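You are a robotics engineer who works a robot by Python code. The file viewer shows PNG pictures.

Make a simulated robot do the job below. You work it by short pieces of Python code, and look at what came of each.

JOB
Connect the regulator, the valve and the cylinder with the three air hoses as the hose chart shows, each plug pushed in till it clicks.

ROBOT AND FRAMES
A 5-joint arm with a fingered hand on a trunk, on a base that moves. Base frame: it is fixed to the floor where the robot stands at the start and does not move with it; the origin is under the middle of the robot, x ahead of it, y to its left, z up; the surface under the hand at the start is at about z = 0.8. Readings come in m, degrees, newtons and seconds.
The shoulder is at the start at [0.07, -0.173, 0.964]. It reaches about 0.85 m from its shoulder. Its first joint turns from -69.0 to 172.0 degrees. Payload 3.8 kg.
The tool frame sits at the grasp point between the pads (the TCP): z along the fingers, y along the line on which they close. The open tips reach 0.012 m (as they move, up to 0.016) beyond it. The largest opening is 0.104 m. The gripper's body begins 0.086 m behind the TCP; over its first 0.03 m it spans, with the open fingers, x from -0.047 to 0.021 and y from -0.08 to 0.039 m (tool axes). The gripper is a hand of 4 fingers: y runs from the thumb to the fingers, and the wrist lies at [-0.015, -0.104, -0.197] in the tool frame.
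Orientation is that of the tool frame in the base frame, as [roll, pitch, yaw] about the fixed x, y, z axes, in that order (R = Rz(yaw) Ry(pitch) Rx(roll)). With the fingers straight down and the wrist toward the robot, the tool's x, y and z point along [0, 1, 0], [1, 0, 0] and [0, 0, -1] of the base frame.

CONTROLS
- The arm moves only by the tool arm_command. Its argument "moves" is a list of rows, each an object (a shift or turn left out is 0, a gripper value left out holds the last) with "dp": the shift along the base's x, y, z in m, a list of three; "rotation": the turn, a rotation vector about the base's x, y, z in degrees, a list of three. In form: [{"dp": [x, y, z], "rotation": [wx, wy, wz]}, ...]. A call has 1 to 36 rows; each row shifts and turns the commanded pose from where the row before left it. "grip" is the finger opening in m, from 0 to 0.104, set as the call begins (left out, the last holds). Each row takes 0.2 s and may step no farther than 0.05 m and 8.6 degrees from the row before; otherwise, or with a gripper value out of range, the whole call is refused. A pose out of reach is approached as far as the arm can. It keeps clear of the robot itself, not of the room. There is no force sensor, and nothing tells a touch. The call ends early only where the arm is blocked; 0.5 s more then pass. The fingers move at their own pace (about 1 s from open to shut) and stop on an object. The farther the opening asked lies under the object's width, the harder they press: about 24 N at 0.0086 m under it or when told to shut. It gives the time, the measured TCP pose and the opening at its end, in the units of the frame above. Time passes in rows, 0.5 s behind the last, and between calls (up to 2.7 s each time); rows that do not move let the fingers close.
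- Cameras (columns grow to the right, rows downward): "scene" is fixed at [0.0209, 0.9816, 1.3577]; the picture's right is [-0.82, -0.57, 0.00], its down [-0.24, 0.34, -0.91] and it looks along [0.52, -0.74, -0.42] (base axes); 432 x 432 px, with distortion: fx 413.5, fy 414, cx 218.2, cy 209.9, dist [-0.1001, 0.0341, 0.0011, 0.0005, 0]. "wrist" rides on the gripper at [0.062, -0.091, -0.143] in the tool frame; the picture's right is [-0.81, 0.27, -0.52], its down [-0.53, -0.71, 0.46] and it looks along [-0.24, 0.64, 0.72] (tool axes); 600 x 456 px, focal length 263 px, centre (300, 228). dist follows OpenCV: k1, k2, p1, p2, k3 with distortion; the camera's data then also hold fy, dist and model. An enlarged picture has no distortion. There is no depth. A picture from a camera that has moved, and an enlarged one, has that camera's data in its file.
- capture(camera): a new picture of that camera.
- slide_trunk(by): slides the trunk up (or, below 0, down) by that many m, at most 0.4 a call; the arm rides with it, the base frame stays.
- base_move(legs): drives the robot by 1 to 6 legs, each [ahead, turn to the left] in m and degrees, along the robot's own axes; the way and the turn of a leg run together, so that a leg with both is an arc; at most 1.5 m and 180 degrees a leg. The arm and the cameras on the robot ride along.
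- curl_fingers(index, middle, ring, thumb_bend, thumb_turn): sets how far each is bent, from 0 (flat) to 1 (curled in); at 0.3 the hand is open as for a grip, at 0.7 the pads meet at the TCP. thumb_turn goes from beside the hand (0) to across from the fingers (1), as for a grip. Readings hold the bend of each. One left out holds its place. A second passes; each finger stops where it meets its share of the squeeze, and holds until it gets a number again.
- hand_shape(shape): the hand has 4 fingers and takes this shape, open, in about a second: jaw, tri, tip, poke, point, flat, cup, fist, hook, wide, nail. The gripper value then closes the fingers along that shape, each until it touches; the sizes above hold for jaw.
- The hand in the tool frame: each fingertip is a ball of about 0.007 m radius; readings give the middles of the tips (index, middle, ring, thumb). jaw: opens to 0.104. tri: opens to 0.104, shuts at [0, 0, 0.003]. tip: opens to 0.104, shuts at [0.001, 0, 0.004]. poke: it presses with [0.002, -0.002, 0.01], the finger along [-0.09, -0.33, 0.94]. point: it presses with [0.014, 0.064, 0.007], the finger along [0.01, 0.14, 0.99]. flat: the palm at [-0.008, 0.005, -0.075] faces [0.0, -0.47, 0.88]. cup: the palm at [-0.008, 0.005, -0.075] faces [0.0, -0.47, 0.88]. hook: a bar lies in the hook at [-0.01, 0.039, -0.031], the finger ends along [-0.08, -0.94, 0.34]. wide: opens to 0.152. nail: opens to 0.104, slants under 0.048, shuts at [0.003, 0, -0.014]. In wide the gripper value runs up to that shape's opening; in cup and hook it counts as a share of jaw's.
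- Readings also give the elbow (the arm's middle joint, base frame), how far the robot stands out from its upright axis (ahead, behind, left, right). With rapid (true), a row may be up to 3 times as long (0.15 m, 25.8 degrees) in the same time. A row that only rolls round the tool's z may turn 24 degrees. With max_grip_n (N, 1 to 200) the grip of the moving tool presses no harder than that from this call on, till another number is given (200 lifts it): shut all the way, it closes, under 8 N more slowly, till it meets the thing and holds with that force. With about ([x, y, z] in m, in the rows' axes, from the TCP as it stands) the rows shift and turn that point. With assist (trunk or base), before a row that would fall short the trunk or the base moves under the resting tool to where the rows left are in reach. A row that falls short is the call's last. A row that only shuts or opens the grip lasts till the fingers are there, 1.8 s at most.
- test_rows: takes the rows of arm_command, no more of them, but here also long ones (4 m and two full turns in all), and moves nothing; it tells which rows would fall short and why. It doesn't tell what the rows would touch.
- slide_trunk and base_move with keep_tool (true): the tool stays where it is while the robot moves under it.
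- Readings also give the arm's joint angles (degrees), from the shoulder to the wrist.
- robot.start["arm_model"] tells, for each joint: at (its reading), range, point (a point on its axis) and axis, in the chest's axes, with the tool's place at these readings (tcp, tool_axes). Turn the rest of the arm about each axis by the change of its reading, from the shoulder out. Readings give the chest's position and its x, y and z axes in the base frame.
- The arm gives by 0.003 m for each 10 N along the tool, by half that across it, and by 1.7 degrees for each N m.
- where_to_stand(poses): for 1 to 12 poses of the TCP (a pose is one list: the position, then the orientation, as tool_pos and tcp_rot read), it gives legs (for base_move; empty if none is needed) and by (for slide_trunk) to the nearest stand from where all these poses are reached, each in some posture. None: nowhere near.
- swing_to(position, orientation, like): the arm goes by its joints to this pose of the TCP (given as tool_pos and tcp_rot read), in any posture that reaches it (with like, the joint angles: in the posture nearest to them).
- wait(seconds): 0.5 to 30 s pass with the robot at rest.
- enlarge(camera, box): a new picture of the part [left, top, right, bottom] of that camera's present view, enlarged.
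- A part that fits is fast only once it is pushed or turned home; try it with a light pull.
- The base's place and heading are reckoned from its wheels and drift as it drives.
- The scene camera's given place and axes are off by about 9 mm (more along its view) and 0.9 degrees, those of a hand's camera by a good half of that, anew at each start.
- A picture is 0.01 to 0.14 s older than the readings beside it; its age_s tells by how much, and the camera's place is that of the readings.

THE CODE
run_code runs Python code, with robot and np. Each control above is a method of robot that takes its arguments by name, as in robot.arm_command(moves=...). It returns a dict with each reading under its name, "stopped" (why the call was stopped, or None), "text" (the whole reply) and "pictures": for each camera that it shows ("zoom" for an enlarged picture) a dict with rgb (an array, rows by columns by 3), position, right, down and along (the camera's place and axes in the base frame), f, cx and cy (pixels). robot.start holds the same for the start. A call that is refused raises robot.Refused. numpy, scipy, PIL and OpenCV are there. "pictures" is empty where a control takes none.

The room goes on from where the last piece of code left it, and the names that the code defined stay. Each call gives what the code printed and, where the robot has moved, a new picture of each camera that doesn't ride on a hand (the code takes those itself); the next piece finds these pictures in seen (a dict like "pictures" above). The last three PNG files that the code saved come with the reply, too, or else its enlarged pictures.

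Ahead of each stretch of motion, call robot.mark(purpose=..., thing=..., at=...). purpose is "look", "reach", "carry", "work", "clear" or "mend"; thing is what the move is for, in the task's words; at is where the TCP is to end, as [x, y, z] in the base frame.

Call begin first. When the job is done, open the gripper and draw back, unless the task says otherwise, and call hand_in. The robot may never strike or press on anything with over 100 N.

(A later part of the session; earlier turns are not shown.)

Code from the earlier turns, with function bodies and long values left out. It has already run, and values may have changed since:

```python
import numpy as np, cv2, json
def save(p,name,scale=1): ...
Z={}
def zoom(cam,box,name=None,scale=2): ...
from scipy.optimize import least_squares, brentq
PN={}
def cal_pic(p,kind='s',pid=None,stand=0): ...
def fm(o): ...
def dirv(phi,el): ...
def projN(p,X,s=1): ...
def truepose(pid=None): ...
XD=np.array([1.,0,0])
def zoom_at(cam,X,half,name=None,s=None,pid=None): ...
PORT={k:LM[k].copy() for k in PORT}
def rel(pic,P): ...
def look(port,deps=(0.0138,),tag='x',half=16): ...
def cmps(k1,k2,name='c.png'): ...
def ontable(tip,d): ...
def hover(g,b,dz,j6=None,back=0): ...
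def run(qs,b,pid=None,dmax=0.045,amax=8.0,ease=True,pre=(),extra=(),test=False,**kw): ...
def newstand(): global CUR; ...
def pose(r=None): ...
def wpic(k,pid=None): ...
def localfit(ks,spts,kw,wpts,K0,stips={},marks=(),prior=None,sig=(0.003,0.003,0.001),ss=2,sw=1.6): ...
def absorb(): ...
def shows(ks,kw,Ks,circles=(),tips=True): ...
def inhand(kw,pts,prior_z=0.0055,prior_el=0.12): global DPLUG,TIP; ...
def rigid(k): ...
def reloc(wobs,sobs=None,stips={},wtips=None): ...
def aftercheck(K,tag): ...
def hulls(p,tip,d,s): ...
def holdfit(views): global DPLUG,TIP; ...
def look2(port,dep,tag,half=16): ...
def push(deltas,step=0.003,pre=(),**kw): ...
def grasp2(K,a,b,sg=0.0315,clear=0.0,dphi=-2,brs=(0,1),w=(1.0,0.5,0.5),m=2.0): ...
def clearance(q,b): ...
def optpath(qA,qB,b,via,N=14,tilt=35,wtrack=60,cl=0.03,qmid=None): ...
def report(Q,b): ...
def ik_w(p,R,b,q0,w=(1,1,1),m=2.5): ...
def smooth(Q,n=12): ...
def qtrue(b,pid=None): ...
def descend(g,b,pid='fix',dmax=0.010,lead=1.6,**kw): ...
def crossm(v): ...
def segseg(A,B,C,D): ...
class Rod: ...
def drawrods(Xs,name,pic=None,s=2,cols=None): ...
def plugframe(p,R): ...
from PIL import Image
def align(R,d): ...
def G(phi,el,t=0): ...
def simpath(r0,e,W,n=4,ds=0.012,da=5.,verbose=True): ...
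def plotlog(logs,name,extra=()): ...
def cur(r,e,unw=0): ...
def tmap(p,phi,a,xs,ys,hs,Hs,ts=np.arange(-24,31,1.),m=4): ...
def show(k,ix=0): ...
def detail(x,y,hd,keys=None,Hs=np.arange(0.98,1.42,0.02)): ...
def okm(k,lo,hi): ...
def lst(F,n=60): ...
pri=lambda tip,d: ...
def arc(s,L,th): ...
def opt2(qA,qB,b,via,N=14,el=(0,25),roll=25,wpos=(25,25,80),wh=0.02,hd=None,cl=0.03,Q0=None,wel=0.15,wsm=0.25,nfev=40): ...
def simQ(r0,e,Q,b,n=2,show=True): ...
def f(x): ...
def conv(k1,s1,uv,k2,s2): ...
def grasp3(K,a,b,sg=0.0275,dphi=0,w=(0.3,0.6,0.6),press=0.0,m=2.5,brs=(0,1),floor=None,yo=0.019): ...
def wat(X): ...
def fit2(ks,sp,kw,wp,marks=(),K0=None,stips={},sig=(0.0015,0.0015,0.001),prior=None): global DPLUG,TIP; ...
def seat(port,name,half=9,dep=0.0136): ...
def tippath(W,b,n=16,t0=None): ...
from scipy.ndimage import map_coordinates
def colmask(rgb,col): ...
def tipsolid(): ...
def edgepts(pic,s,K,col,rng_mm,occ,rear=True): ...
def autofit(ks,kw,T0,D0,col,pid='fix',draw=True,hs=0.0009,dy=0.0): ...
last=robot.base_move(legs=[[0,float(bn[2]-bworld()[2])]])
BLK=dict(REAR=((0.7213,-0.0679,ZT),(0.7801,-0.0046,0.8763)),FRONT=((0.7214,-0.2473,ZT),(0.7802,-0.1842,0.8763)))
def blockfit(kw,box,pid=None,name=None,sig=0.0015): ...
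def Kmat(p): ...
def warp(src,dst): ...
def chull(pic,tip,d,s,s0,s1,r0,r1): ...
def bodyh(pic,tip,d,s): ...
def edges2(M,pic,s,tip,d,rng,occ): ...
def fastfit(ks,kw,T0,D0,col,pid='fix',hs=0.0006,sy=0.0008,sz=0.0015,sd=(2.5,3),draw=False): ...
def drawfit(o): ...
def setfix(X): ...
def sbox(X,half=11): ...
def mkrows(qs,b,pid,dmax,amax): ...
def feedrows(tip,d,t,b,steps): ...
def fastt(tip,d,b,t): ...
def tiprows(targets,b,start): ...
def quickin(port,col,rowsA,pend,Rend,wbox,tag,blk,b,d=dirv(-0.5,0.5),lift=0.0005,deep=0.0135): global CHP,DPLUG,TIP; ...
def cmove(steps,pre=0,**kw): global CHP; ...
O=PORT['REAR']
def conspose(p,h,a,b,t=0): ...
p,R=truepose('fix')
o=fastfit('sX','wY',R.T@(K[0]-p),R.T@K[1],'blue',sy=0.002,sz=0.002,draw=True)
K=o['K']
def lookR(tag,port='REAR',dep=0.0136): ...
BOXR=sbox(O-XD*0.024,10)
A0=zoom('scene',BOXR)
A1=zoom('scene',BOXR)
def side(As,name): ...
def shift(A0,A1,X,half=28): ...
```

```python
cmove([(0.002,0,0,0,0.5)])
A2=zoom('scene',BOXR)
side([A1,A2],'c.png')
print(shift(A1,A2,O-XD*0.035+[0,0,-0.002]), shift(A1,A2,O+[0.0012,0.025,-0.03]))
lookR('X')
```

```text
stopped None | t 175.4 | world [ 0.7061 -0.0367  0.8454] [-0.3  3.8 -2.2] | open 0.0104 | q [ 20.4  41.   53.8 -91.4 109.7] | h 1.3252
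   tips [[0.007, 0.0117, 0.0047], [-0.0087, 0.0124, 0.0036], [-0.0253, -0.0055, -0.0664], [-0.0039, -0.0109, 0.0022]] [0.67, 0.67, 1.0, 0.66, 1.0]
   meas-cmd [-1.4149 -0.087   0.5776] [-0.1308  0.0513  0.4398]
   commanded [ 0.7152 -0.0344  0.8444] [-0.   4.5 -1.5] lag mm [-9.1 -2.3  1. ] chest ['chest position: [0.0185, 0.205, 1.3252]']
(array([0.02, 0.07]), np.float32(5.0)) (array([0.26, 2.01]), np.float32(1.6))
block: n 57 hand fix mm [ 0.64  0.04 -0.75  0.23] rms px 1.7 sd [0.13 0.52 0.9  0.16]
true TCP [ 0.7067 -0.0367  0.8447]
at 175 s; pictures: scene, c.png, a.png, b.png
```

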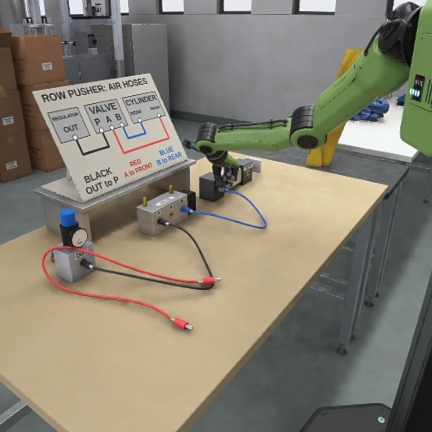

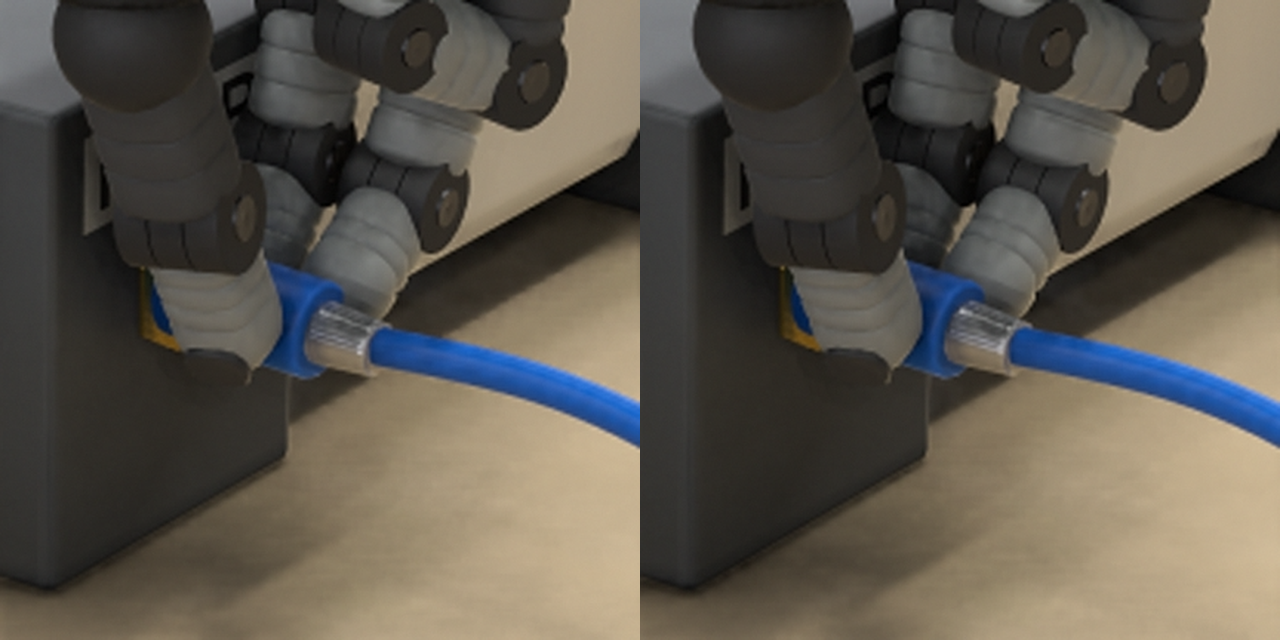

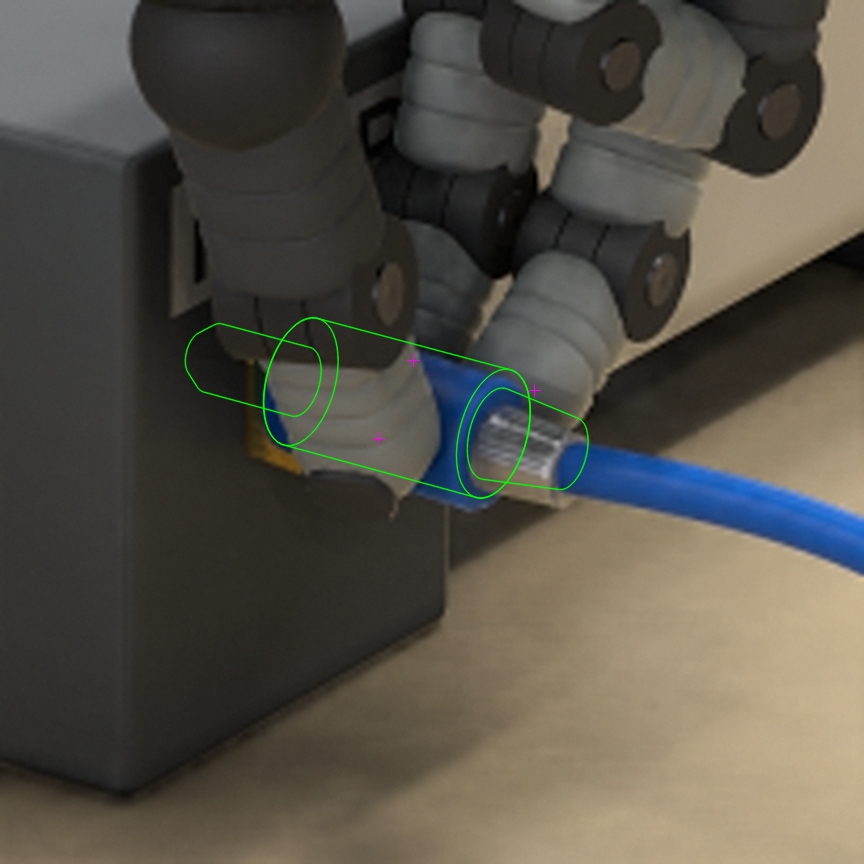

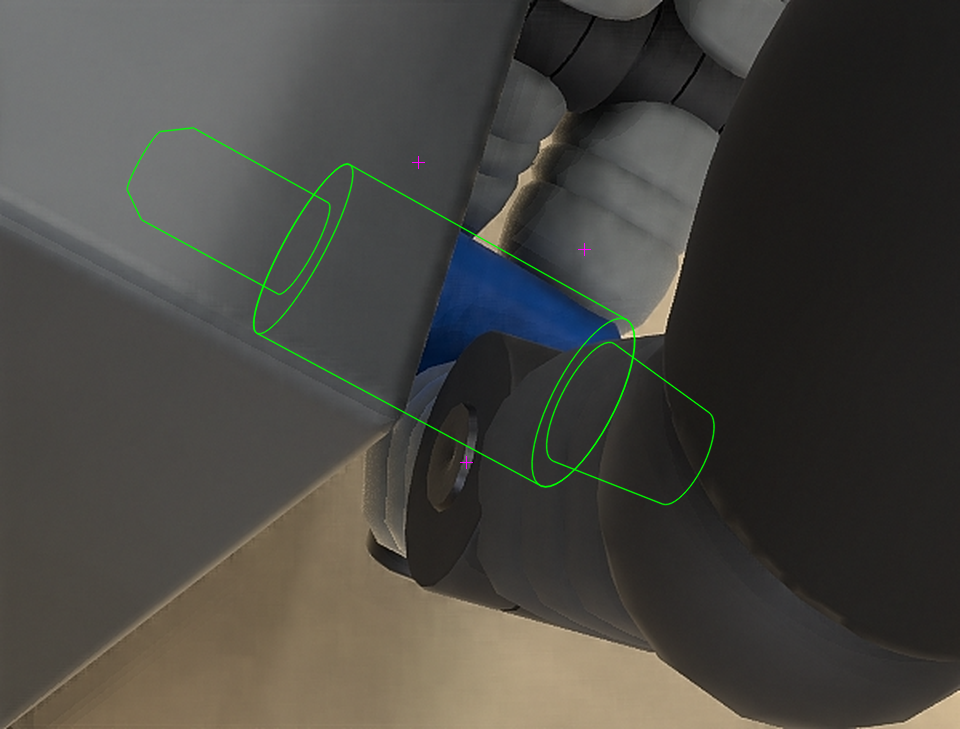

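```python
cmove([(-0.004,-0.0006,0,0,-0.5),(-0.004,-0.0006,0,0,-0.5),(-0.0035,-0.0005,0,0,-0.3),(-0.0033,-0.0003,0),(-0.0032,-0.0003,0)])
A3=zoom('scene',BOXR)
side([A2,A3],'c.png')
print(shift(A2,A3,O-XD*0.035+[0,0,-0.002]))
```

```text
stopped None | t 176.7 | world [ 0.7018 -0.0365  0.8457] [ 0.2  3.7 -3.5] | open 0.0104 | q [ 17.6  41.4  58.4 -93.8 110.8] | h 1.3258
   tips [[0.0085, 0.0117, 0.0038], [-0.008, 0.0124, 0.003], [-0.0253, -0.0055, -0.0664], [0.0001, -0.0115, 0.0023]] [0.67, 0.67, 1.0, 0.66, 1.0]
   meas-cmd [13.7869  2.3428  0.3089] [ 0.625  -1.1974  0.5626]
   commanded [ 0.6972 -0.0367  0.8444] [-0.   3.2 -3.5] lag mm [4.6 0.2 1.3] chest ['chest position: [0.0245, 0.2064, 1.3258]']
(array([ 0.38, -0.37]), np.float32(14.8))
at 177 s; pictures: scene, c.png
```

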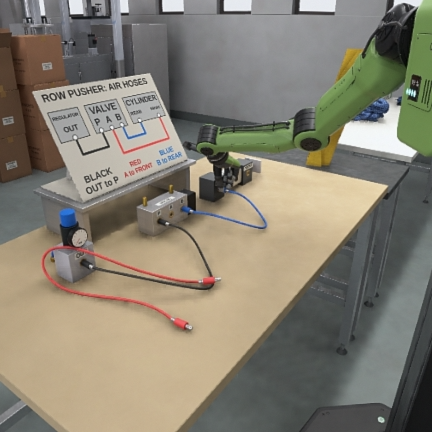

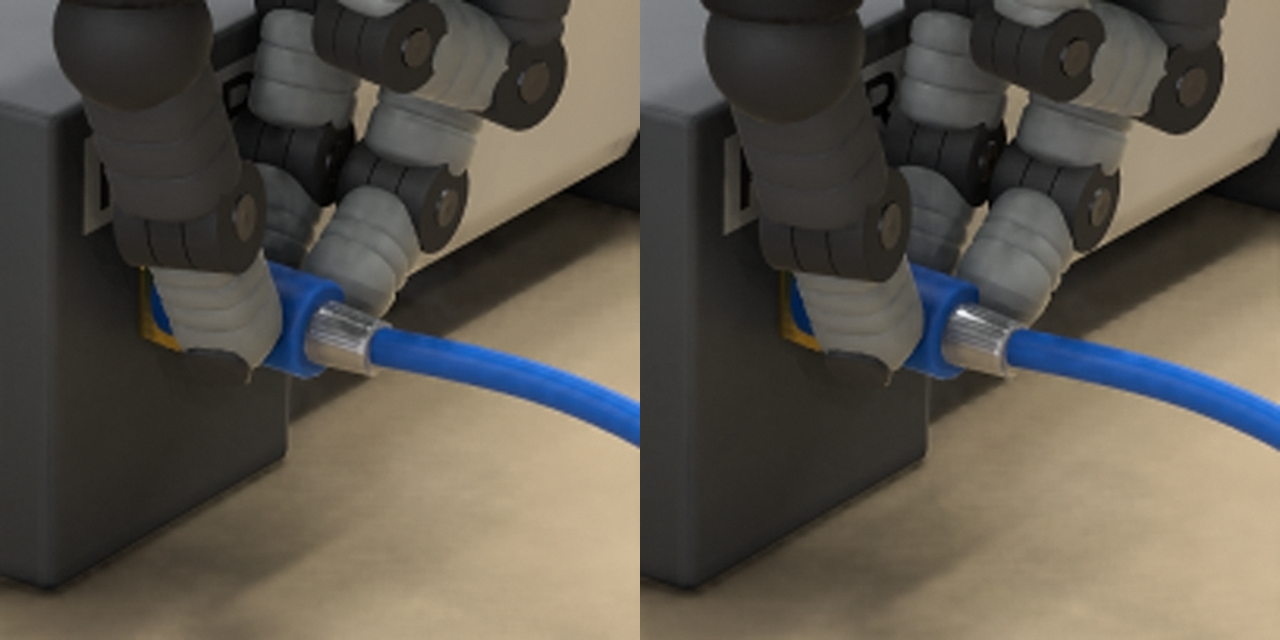

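```python
cmove([(-0.0025,-0.0002,0)])
A4=zoom('scene',BOXR)
side([A3,A4],'c.png')
print(shift(A3,A4,O-XD*0.035+[0,0,-0.002]))
```

```text
stopped None | t 177.3 | world [ 0.6997 -0.0366  0.846 ] [ 0.5  3.8 -3.7] | open 0.0103 | q [ 17.   41.4  59.2 -94.  110.9] | h 1.3258
   tips [[0.0085, 0.0117, 0.0038], [-0.008, 0.0124, 0.003], [-0.0253, -0.0055, -0.0664], [0.0001, -0.0115, 0.0023]] [0.67, 0.67, 1.0, 0.66, 1.0]
   meas-cmd [0.373  0.1183 0.2911] [ 0.0714 -0.0752  0.2256]
   commanded [ 0.6947 -0.0369  0.8444] [-0.   3.2 -3.7] lag mm [5.  0.3 1.6] chest ['chest position: [0.0241, 0.2062, 1.3258]']
(array([-1.5 ,  0.39]), np.float32(8.5))
at 177 s; pictures: scene, c.png
```

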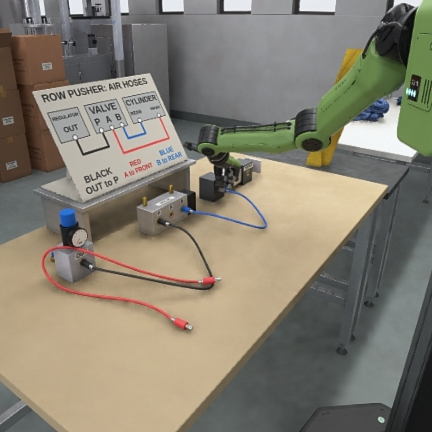

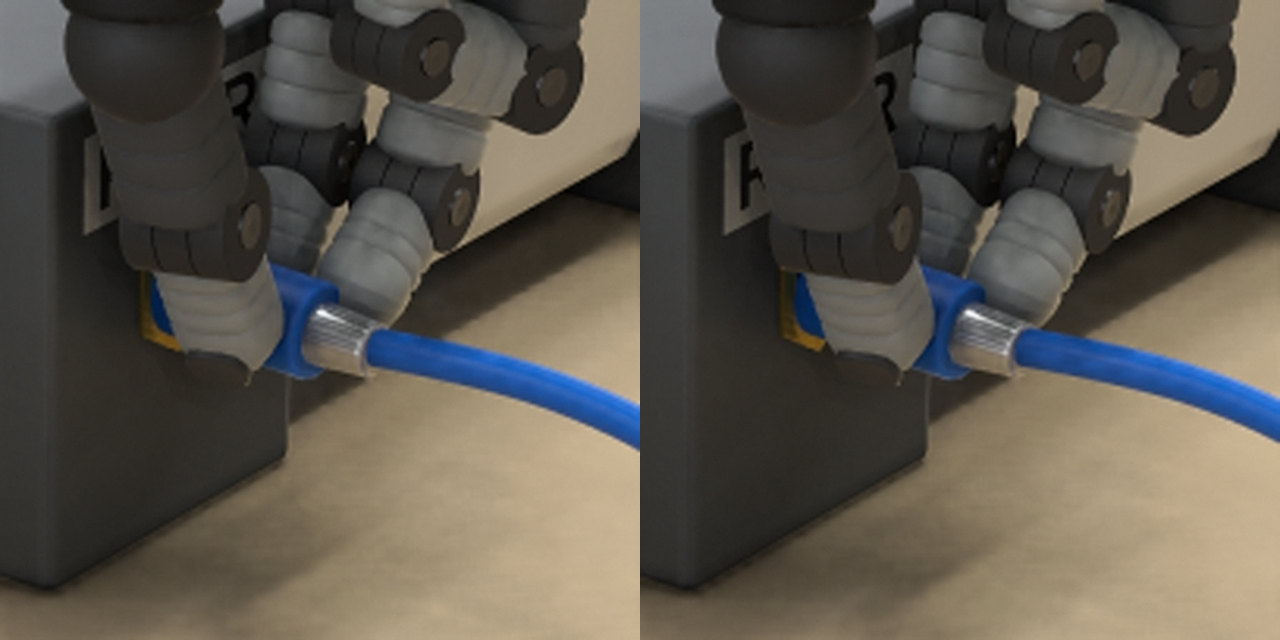

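```python
print(list(Z.keys()))
a=zoom_at('scene',np.array([0.412,0.512,0.8085]),12); c=zoom_at('scene',PORT['A']+[-0.01,0,0],26)
save(a,'a.png',2); save(c,'b.png',2.5)
```

```text
['valve', 'cyl', 'reg', 'red', 'black', 'blue', 'w_valve', 'w_cyl', 'w_blue', 'hand', 'base', 'w_hand', 'chart', 'w_chart', 'w_b', 'k_b', 'b_b', 'w1', 'w1_chart', 'w1_valve', 'w1_reg', 'w2', 's2', 'w2z', 'w2b', 's3', 'w3z', 's4', 'w4z', 's5', 'w5z', 's6', 'w6z', 'w6y', 's6y', 's7', 'w7z', 's7y', 's8', 'w8', 's9', 'w9', 's10', 'w10', 's11', 'w11', 's12', 'w12', 's13', 'w13', 'k2', 'rk', 's14', 'w14', 'w14f', 's15', 'w15', 's16', 'w16', 's17', 'w17', 'w17f', 's18', 'w18', 'w18f', 's19', 'w19', 's20', 'w20', 's21', 'w21', 's21y', 'w21y', 'w21f', 's22', 'w22', 'w22f', 's23', 'w23', 's24', 'w24', 's25', 'w25', 's26', 'w26', 's27', 'w27', 's28', 'w28', 'w28f', 's29', 'w29', 's30', 'w30', 'w31', 's32', 'w32', 'w32f', 'm1', 'm2', 'm3', 'm1w', 'm4', 'r2', 'r1', 'rg', 'bb', 'w5', 'w5a', 'w5b', 'sh1', 'wh1', 'sg1', 'wg1', 'sc1', 'wc1', 'sB1', 'wB1', 'sB1b', 'wB1b', 'sB2', 'wB2', 'sB3', 'wB3', 'sb1', 'sh2', 'wh2', 'sg2', 'wg2', 'wc2', 'sB4', 'wB4', 'wB5', 'sB5', 'sB6', 'wB6', 'sB7', 'wB7', 'seatP', 'seatB', 'sh3', 'wh3', 'wBs', 'seatOUT', 'wh3b', 'sg3', 'wg3', 'wc3', 'sR1', 'wR1', 'wR1b', 'sR2', 'wR2', 'wR2b', 'sb2', 'wb2', 'sh4', 'wh4', 'wh4b', 'sg4', 'wg4', 'wg4b', 'sc4', 'wc4', 'wc4b', 'wR3', 'sR3', 'seatREAR', 'sR4', 'wR4', 'sR5', 'wR4b', 'wR6', 'wR7', 'sb3', 'wb3', 'wb3b', 'wg5b', 'sg5', 'wg5', 'sc5', 'wc5', 'wc5b', 'wR8', 'sR8', 'wR9', 'sR9', 'sX', 'wX', 'wY', 'vX']
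at 177 s; pictures: a.png, b.png
```

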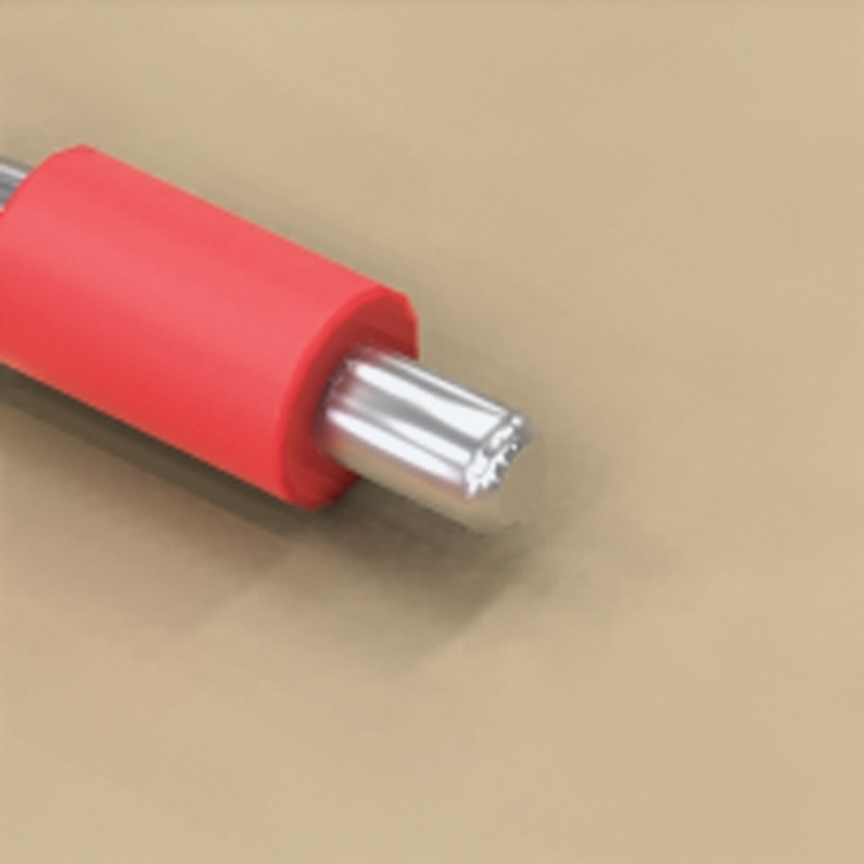

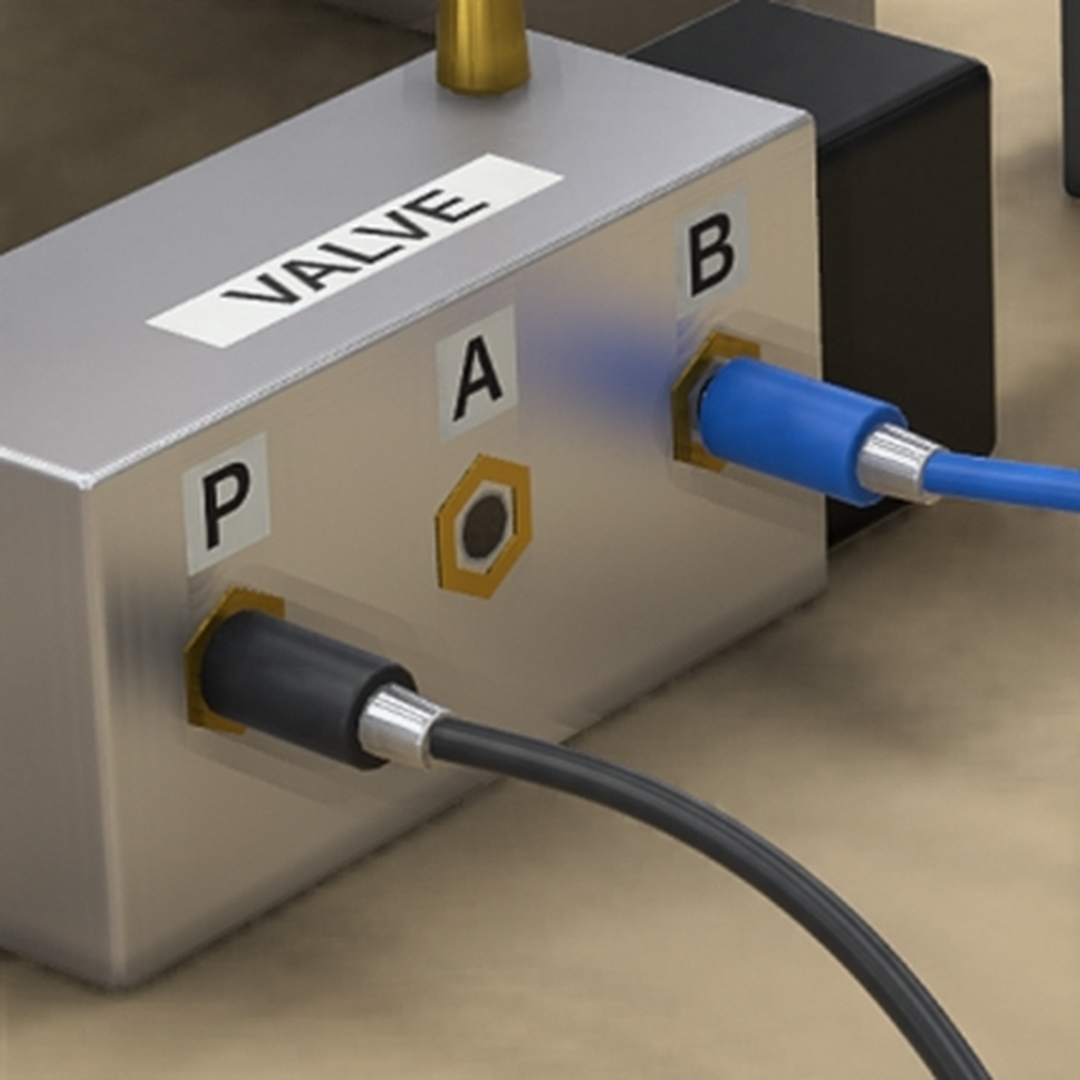

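```python
save(Z['wBs'],'a.png',1.6); save(Z['wh3b'],'b.png',1.6); save(zoom_at('scene',PORT['OUT']+[-0.012,0,0],14),'c.png',2)
```

```text
at 177 s; pictures: a.png, b.png, c.png
```

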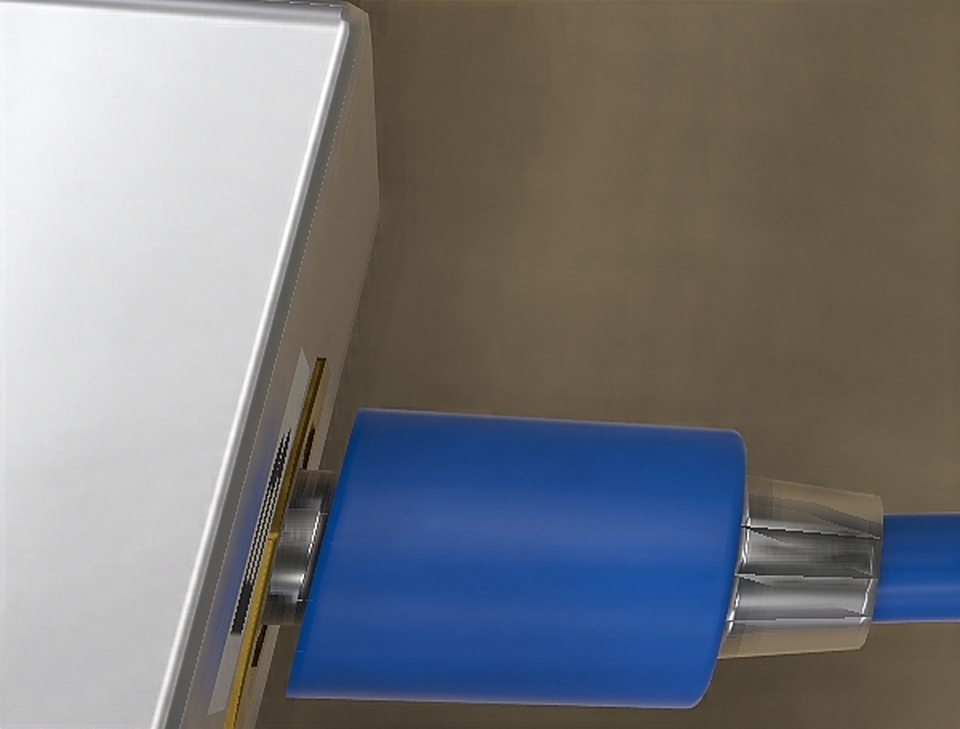

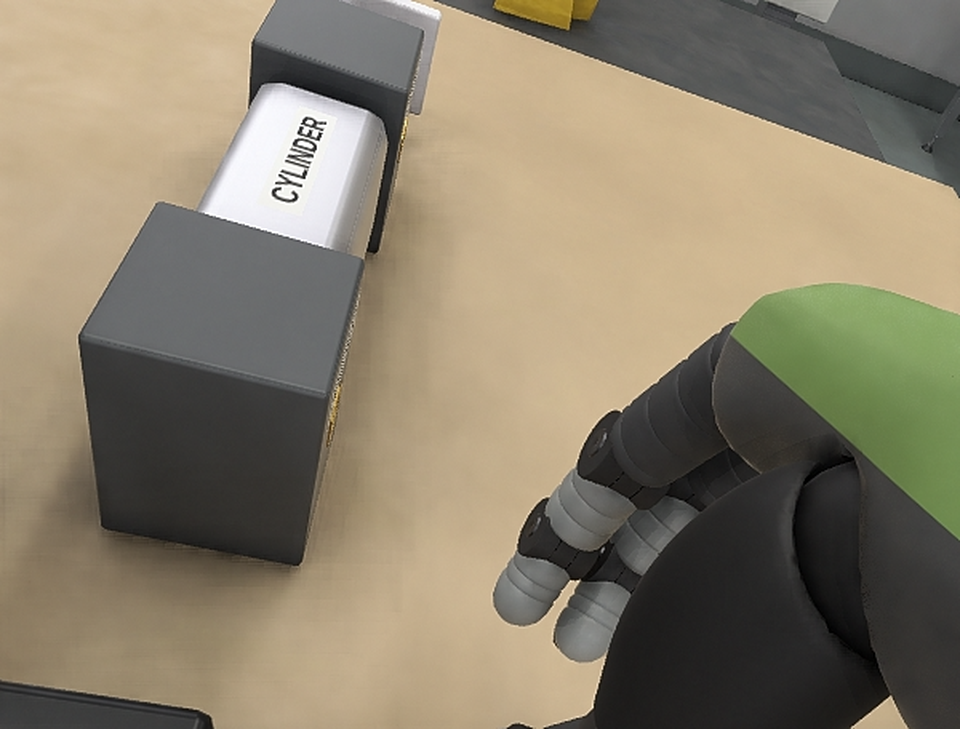

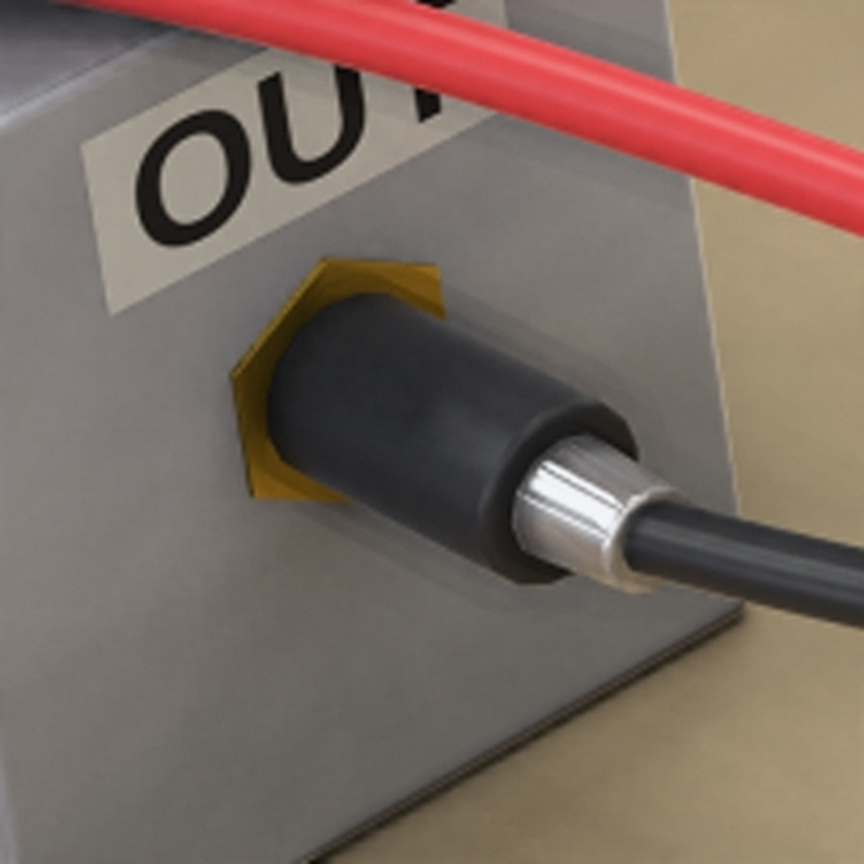

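```python
robot.mark(purpose='mend',thing='blue hose plug in cylinder REAR',at=wat([0.697,-0.036,0.844]))
cmove([(0.003,0.0004,0),(0.0028,0.0004,0)])
cmove([(-0.0016,0,-0.0003),(-0.0016,0,-0.0003)],pre=2,grip=0.021)
A5=zoom('scene',BOXR)
lookR('X',dep=0.0125)
```

```text
stopped None | t 178.0 | world [ 0.7012 -0.0365  0.8459] [ 0.2  3.4 -3.3] | open 0.0105 | q [ 18.2  41.3  57.4 -93.3 110.3] | h 1.3252
   tips [[0.0085, 0.0117, 0.0038], [-0.008, 0.0124, 0.003], [-0.0253, -0.0055, -0.0664], [-0.0012, -0.0107, 0.0017]] [0.67, 0.67, 1.0, 0.66, 1.0]
   meas-cmd [-4.3149 -0.6209 -0.1575] [-0.1991  0.3191 -0.2968]
   commanded [ 0.7005 -0.0361  0.8444] [-0.   3.2 -3.1] lag mm [ 0.7 -0.3  1.4] chest ['chest position: [0.0218, 0.2068, 1.3252]']
stopped None | t 180.3 | world [ 0.6967 -0.0367  0.8441] [ 0.2  3.2 -3.6] | open 0.0209 | q [ 17.4  41.2  58.3 -93.9 110.6] | h 1.3252
   tips [[0.0086, 0.0181, 0.0037], [-0.0082, 0.0174, 0.0028], [-0.0244, -0.0079, -0.0558], [-0.0005, -0.0188, 0.0035]] [0.62, 0.63, 0.95, 0.62, 1.0]
   meas-cmd [-1.3327 -0.232  -1.1364] [-0.0061  0.2013  0.0389]
   commanded [ 0.6973 -0.0361  0.8438] [-0.   3.2 -3.4] lag mm [-0.6 -0.6  0.3] chest ['chest position: [0.0219, 0.2066, 1.3252]']
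block: n 68 hand fix mm [ 1.19  0.46 -0.59  0.28] rms px 1.4 sd [0.11 0.54 0.86 0.17]
true TCP [ 0.6979 -0.0362  0.8435]
at 180 s; pictures: scene, a.png, b.png
```

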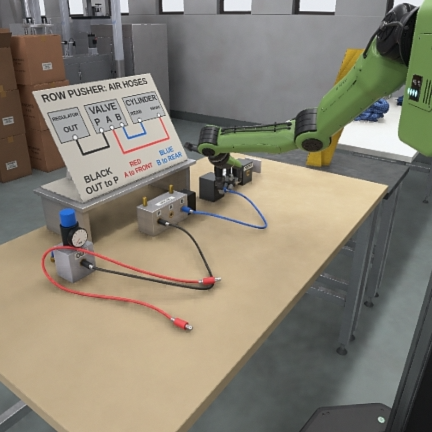

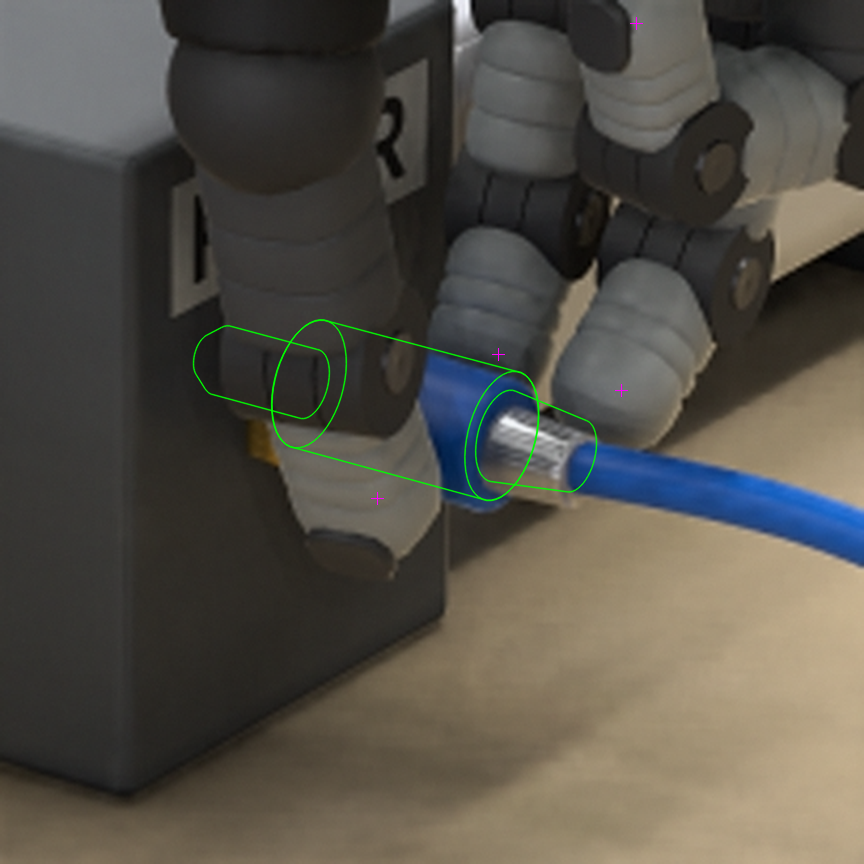

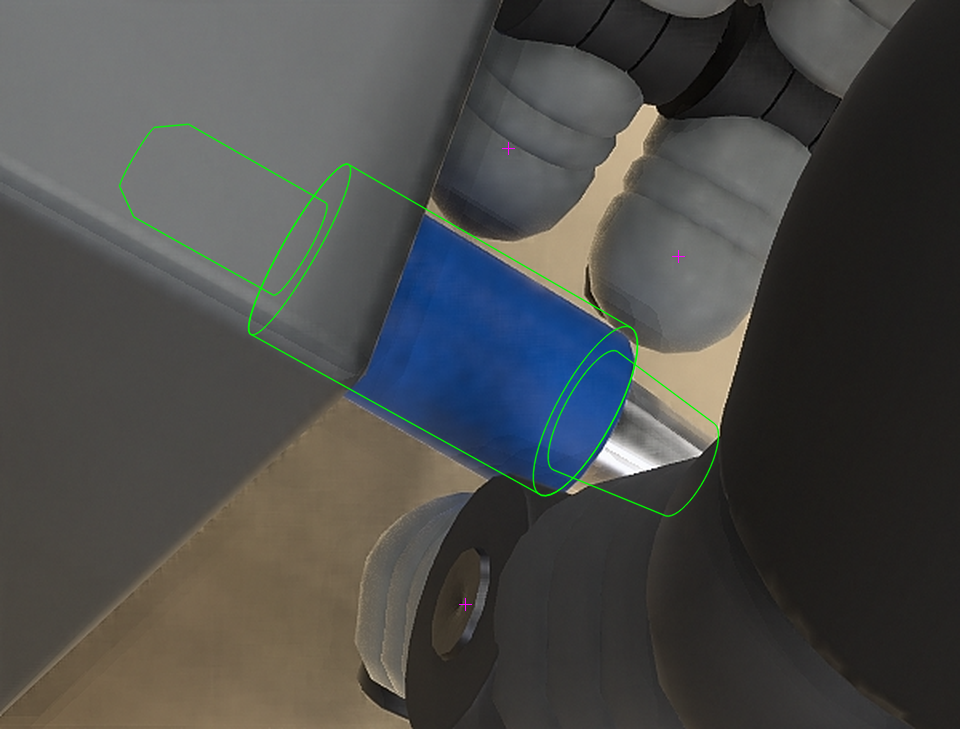

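```python
def mshift(A0,A1,X,col='blue',half=(26,34)):
    p=cal_pic(A0); u=projN(p,X,1)[0]; ex=(projN(p,X+XD*0.001,1)[0]-u); ez=(projN(p,X+[0,0,0.001],1)[0]-u)
    def g(a):
        r=a['rgb'].astype(np.float32); c=(r[...,2]-r[...,0]) if col=='blue' else (r[...,0]-r[...,1]-0.2*r[...,0]); return cv2.GaussianBlur(np.clip(c/(r.sum(-1)+20)*4,0,1),(0,0),1.2)
    a,c=g(A0),g(A1); yy,xx=np.mgrid[-half[1]:half[1]+1,-half[0]:half[0]+1]
    sm=lambda im,d:map_coordinates(im,[u[1]+yy+d[1],u[0]+xx+d[0]],order=1)
    ref=sm(a,(0,0)); best=min(((np.mean((sm(c,ex*i+ez*j)-ref)**2),i,j) for i in np.arange(-8,8.1,0.5) for j in np.arange(-2,2.1,0.5)))
    best=min(((np.mean((sm(c,ex*i+ez*j)-ref)**2),i,j) for i in best[1]+np.arange(-.5,.51,0.05) for j in best[2]+np.arange(-.5,.51,0.1)))
    return np.round(best[1:],2)
XF=O-XD*0.031+[0,0,-0.001]
for n_,a_ in zip('012345',(A0,A1,A2,A3,A4,A5)): print(n_,mshift(A2,a_,XF))
LOG=[]
def meas(port='REAR',ref=None,box=None,col='blue'):
    a=zoom('scene',box or BOXR); Z['wm']=zoom('wrist',[100,90,400,318]); PN.pop('fix',None)
    import io,contextlib
    with contextlib.redirect_stdout(io.StringIO()): dl,n=blockfit('wm',BLK[port],None,None)
    X=truepose()[0]+dl; s=mshift(ref or A2,a,PORT[port]-XD*0.031+[0,0,-0.001],col)
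    LOG.append(a); print('>>> cmd x %.1f  true x %.1f lag %.1f  y %.1f z %.1f | plug shift %s | chest x %.1f'%(CHP[0][0]*1000,X[0]*1000,(X-CHP[0])[0]*1000,X[1]*1000,X[2]*1000,s,last['chest position'][0]*1000)); return s
robot.mark(purpose='work',thing='blue hose plug in cylinder REAR',at=wat([0.702,-0.036,0.844]))
cmove([(0,0.0004,0),(0,0,0),(0,0,0),(0,0,0),(0.003,0,0.0003),(0.003,0.0002,0)],grip=0.0,max_grip_n=200); meas()
for i in range(3):
    cmove([(0.0025,0.0003,0)]); meas()
side([A2,LOG[-1]],'c.png')
```

```text
0 [-0.8 -0.2]
1 [-0.05 -0.  ]
2 [-0. -0.]
3 [ 0.6 -0.4]
4 [-0.8 -0. ]
5 [-1.4  0.3]
stopped None | t 182.6 | world [ 0.6987 -0.0371  0.8443] [-0.2  3.  -3.1] | open 0.0092 | q [ 18.6  41.   56.4 -93.3 110.1] | h 1.326
   tips [[0.0078, 0.0116, 0.0045], [-0.0106, 0.01, 0.0027], [-0.0251, -0.0048, -0.0664], [-0.0024, -0.0107, 0.0019]] [0.66, 0.68, 1.0, 0.67, 1.0]
   meas-cmd [-4.0019 -0.9732 -0.153 ] [-0.1925  0.2252 -0.3645]
   commanded [ 0.7033 -0.0355  0.8441] [-0.   3.2 -2.7] lag mm [-4.6 -1.6  0.1] chest ['chest position: [0.0208, 0.2059, 1.326]']
>>> cmd x 703.3  true x 699.2 lag -4.1  y -36.6 z 843.6 | plug shift [-2.   1.9] | chest x 20.8
stopped None | t 183.3 | world [ 0.7006 -0.0368  0.8444] [-0.1  3.  -3. ] | open 0.0092 | q [ 19.1  41.   55.7 -92.8 109.8] | h 1.326
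   tips [[0.0067, 0.0125, 0.0023], [-0.011, 0.011, 0.0031], [-0.0251, -0.0048, -0.0664], [-0.0024, -0.0107, 0.0019]] [0.66, 0.68, 1.0, 0.67, 1.0]
   meas-cmd [-0.5449  0.0217  0.0814] [-0.1613  0.0022  0.0503]
   commanded [ 0.7058 -0.0352  0.8441] [-0.   3.2 -2.4] lag mm [-5.2 -1.6  0.2] chest ['chest position: [0.0208, 0.206, 1.326]']
>>> cmd x 705.8  true x 701.5 lag -4.3  y -36.1 z 843.9 | plug shift [-0.85  1.6 ] | chest x 20.8
stopped None | t 183.7 | world [ 0.7023 -0.0357  0.8442] [-0.4  2.7 -2.6] | open 0.0092 | q [ 20.1  40.9  54.3 -92.5 109.4] | h 1.3259
   tips [[0.0067, 0.0125, 0.0023], [-0.011, 0.011, 0.0031], [-0.0251, -0.0048, -0.0664], [-0.0021, -0.0098, 0.0016]] [0.66, 0.68, 1.0, 0.67, 1.0]
   meas-cmd [-0.8038  0.8047 -0.1406] [ 0.0691  0.3568 -0.332 ]
   commanded [ 0.7083 -0.0349  0.8441] [-0.   3.2 -2.1] lag mm [-6.  -0.8  0.1] chest ['chest position: [0.0205, 0.2059, 1.3259]']
>>> cmd x 708.3  true x 702.2 lag -6.1  y -36.0 z 844.0 | plug shift [-0.35  1.7 ] | chest x 20.5
stopped None | t 184.3 | world [ 0.7021 -0.0362  0.8438] [-0.5  2.5 -2.3] | open 0.0092 | q [ 20.7  40.9  53.5 -92.3 109. ] | h 1.3259
   tips [[0.0067, 0.0125, 0.0023], [-0.0113, 0.0104, 0.0042], [-0.0251, -0.0048, -0.0664], [-0.0021, -0.0098, 0.0016]] [0.66, 0.68, 1.0, 0.67, 1.0]
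   meas-cmd [-2.726  -0.7495 -0.4061] [-0.0542  0.1221 -0.1093]
   commanded [ 0.7108 -0.0346  0.8441] [-0.   3.2 -1.8] lag mm [-8.7 -1.6 -0.3] chest ['chest position: [0.0179, 0.2049, 1.3259]']
>>> cmd x 710.8  true x 702.6 lag -8.2  y -36.0 z 843.7 | plug shift [-0.35  1.8 ] | chest x 17.9
at 184 s; pictures: scene, c.png
```

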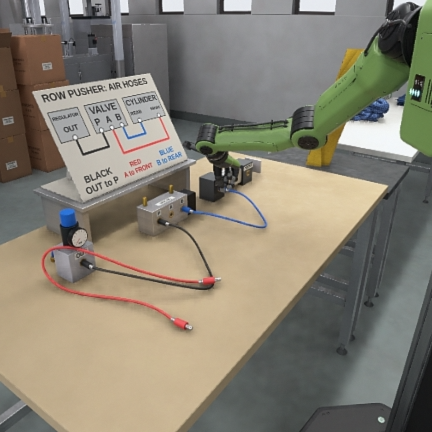

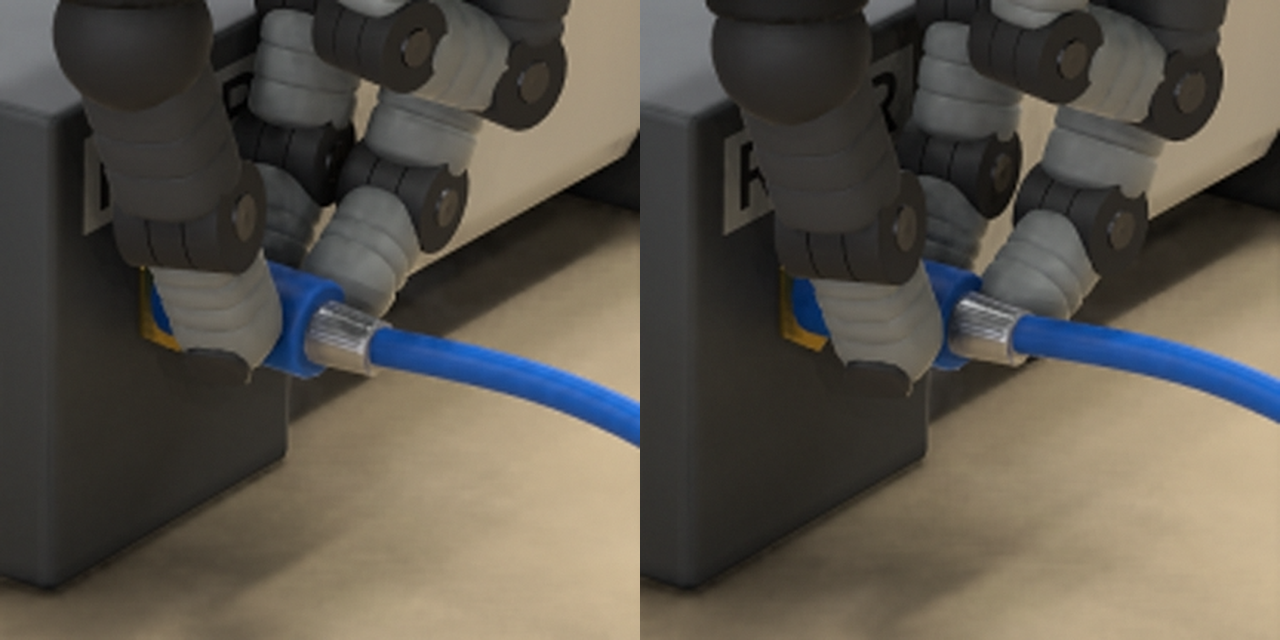

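```python
cmove([(0.0035,0.0003,-0.0009)]); meas()
side([LOG[-2],LOG[-1]],'c.png'); print(mshift(LOG[-2],LOG[-1],XF), mshift(LOG[-2],LOG[-1],O-XD*0.001,half=(12,26)), mshift(A2,LOG[-1],O-XD*0.001+[0,0.006,0],half=(6,20)))
save(zoom_at('scene',O-XD*0.006,6),'a.png',2)
```

```text
stopped None | t 184.7 | world [ 0.7031 -0.0367  0.8441] [-0.7  2.5 -2.1] | open 0.0094 | q [ 21.3  40.8  52.3 -91.6 108.8] | h 1.3263
   tips [[0.0067, 0.0125, 0.0023], [-0.0113, 0.0104, 0.0042], [-0.0251, -0.0048, -0.0664], [-0.0041, -0.0105, 0.0021]] [0.66, 0.67, 1.0, 0.67, 1.0]
   meas-cmd [-2.5723 -0.7937  1.226 ] [-0.2203  0.0227 -0.1482]
   commanded [ 0.7143 -0.0343  0.8432] [-0.   3.2 -1.3] lag mm [-11.2  -2.4   0.9] chest ['chest position: [0.0169, 0.2052, 1.3263]']
>>> cmd x 714.3  true x 703.2 lag -11.1  y -36.0 z 843.5 | plug shift [-0.25  1.7 ] | chest x 16.9
[ 0.1 -0.1] [ 0.1 -0.1] [-3.45 -0.4 ]
at 185 s; pictures: scene, c.png, a.png
```

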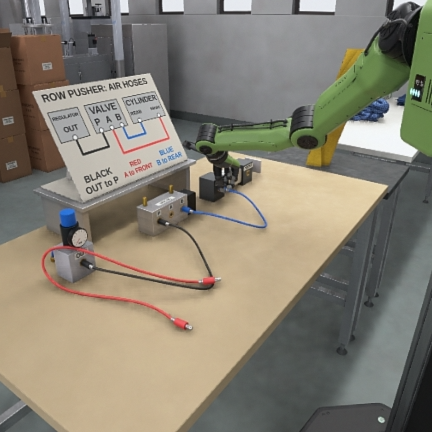

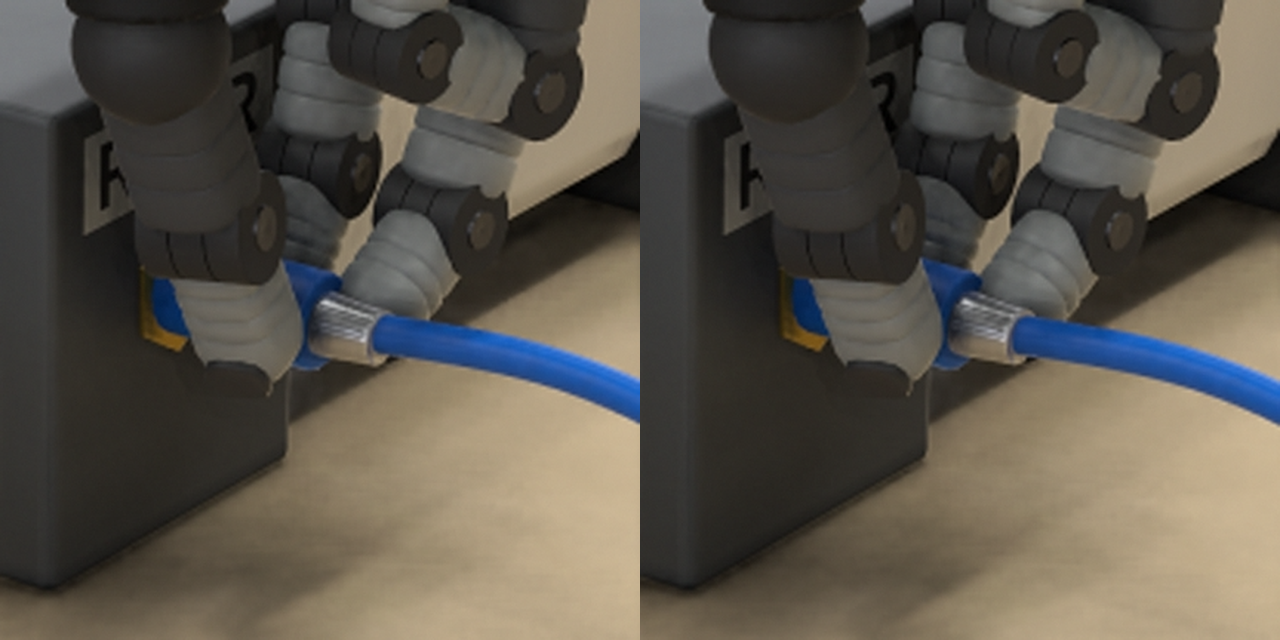

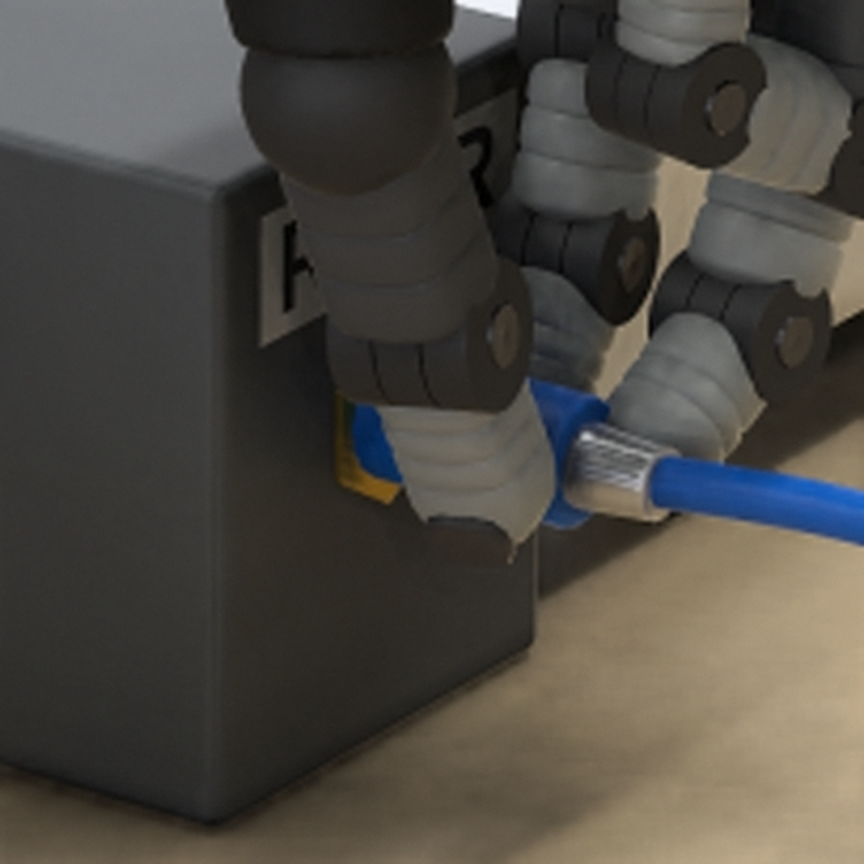

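```python
AB=LOG[-1]
cmove([(-0.0046,-0.0005,0),(-0.0046,-0.0005,0),(-0.0046,-0.0005,0),(-0.0028,-0.0002,0),(-0.0027,-0.0002,0)]); s=meas(ref=AB)
if s[0]>-0.7:
    cmove([(-0.002,-0.0002,0)]); s=meas(ref=AB)
side([AB,LOG[-1]],'c.png')
```

```text
stopped None | t 186.1 | world [ 0.6977 -0.036   0.8447] [ 0.5  3.5 -3.8] | open 0.0073 | q [ 16.8  41.3  59.4 -94.2 110.9] | h 1.3252
   tips [[0.0102, 0.0125, 0.003], [-0.009, 0.0102, 0.0034], [-0.0252, -0.0043, -0.0659], [0.0007, -0.0098, 0.0032]] [0.65, 0.68, 1.0, 0.67, 1.0]
   meas-cmd [14.0173  2.4865  0.5834] [ 0.5663 -0.9815  1.2022]
   commanded [ 0.695  -0.0362  0.8432] [-0.   3.2 -3.6] lag mm [2.7 0.3 1.5] chest ['chest position: [0.0245, 0.2053, 1.3252]']
>>> cmd x 695.0  true x 698.7 lag 3.8  y -34.9 z 844.3 | plug shift [ 0.6 -0.6] | chest x 24.5
stopped None | t 186.5 | world [ 0.6971 -0.0357  0.8443] [ 0.3  3.6 -3.8] | open 0.0069 | q [ 16.7  41.2  59.5 -94.4 111.1] | h 1.3252
   tips [[0.0102, 0.0125, 0.003], [-0.009, 0.0102, 0.0034], [-0.0252, -0.0043, -0.0659], [0.0007, -0.0098, 0.0032]] [0.65, 0.68, 1.0, 0.67, 1.0]
   meas-cmd [ 1.3901  0.4946 -0.4074] [ 0.2036 -0.0455 -0.1764]
   commanded [ 0.693  -0.0364  0.8432] [-0.   3.2 -3.8] lag mm [4.1 0.8 1.1] chest ['chest position: [0.0247, 0.2054, 1.3252]']
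>>> cmd x 693.0  true x 698.1 lag 5.1  y -35.3 z 844.0 | plug shift [ 0.3 -0.9] | chest x 24.7
at 186 s; pictures: scene, c.png
```

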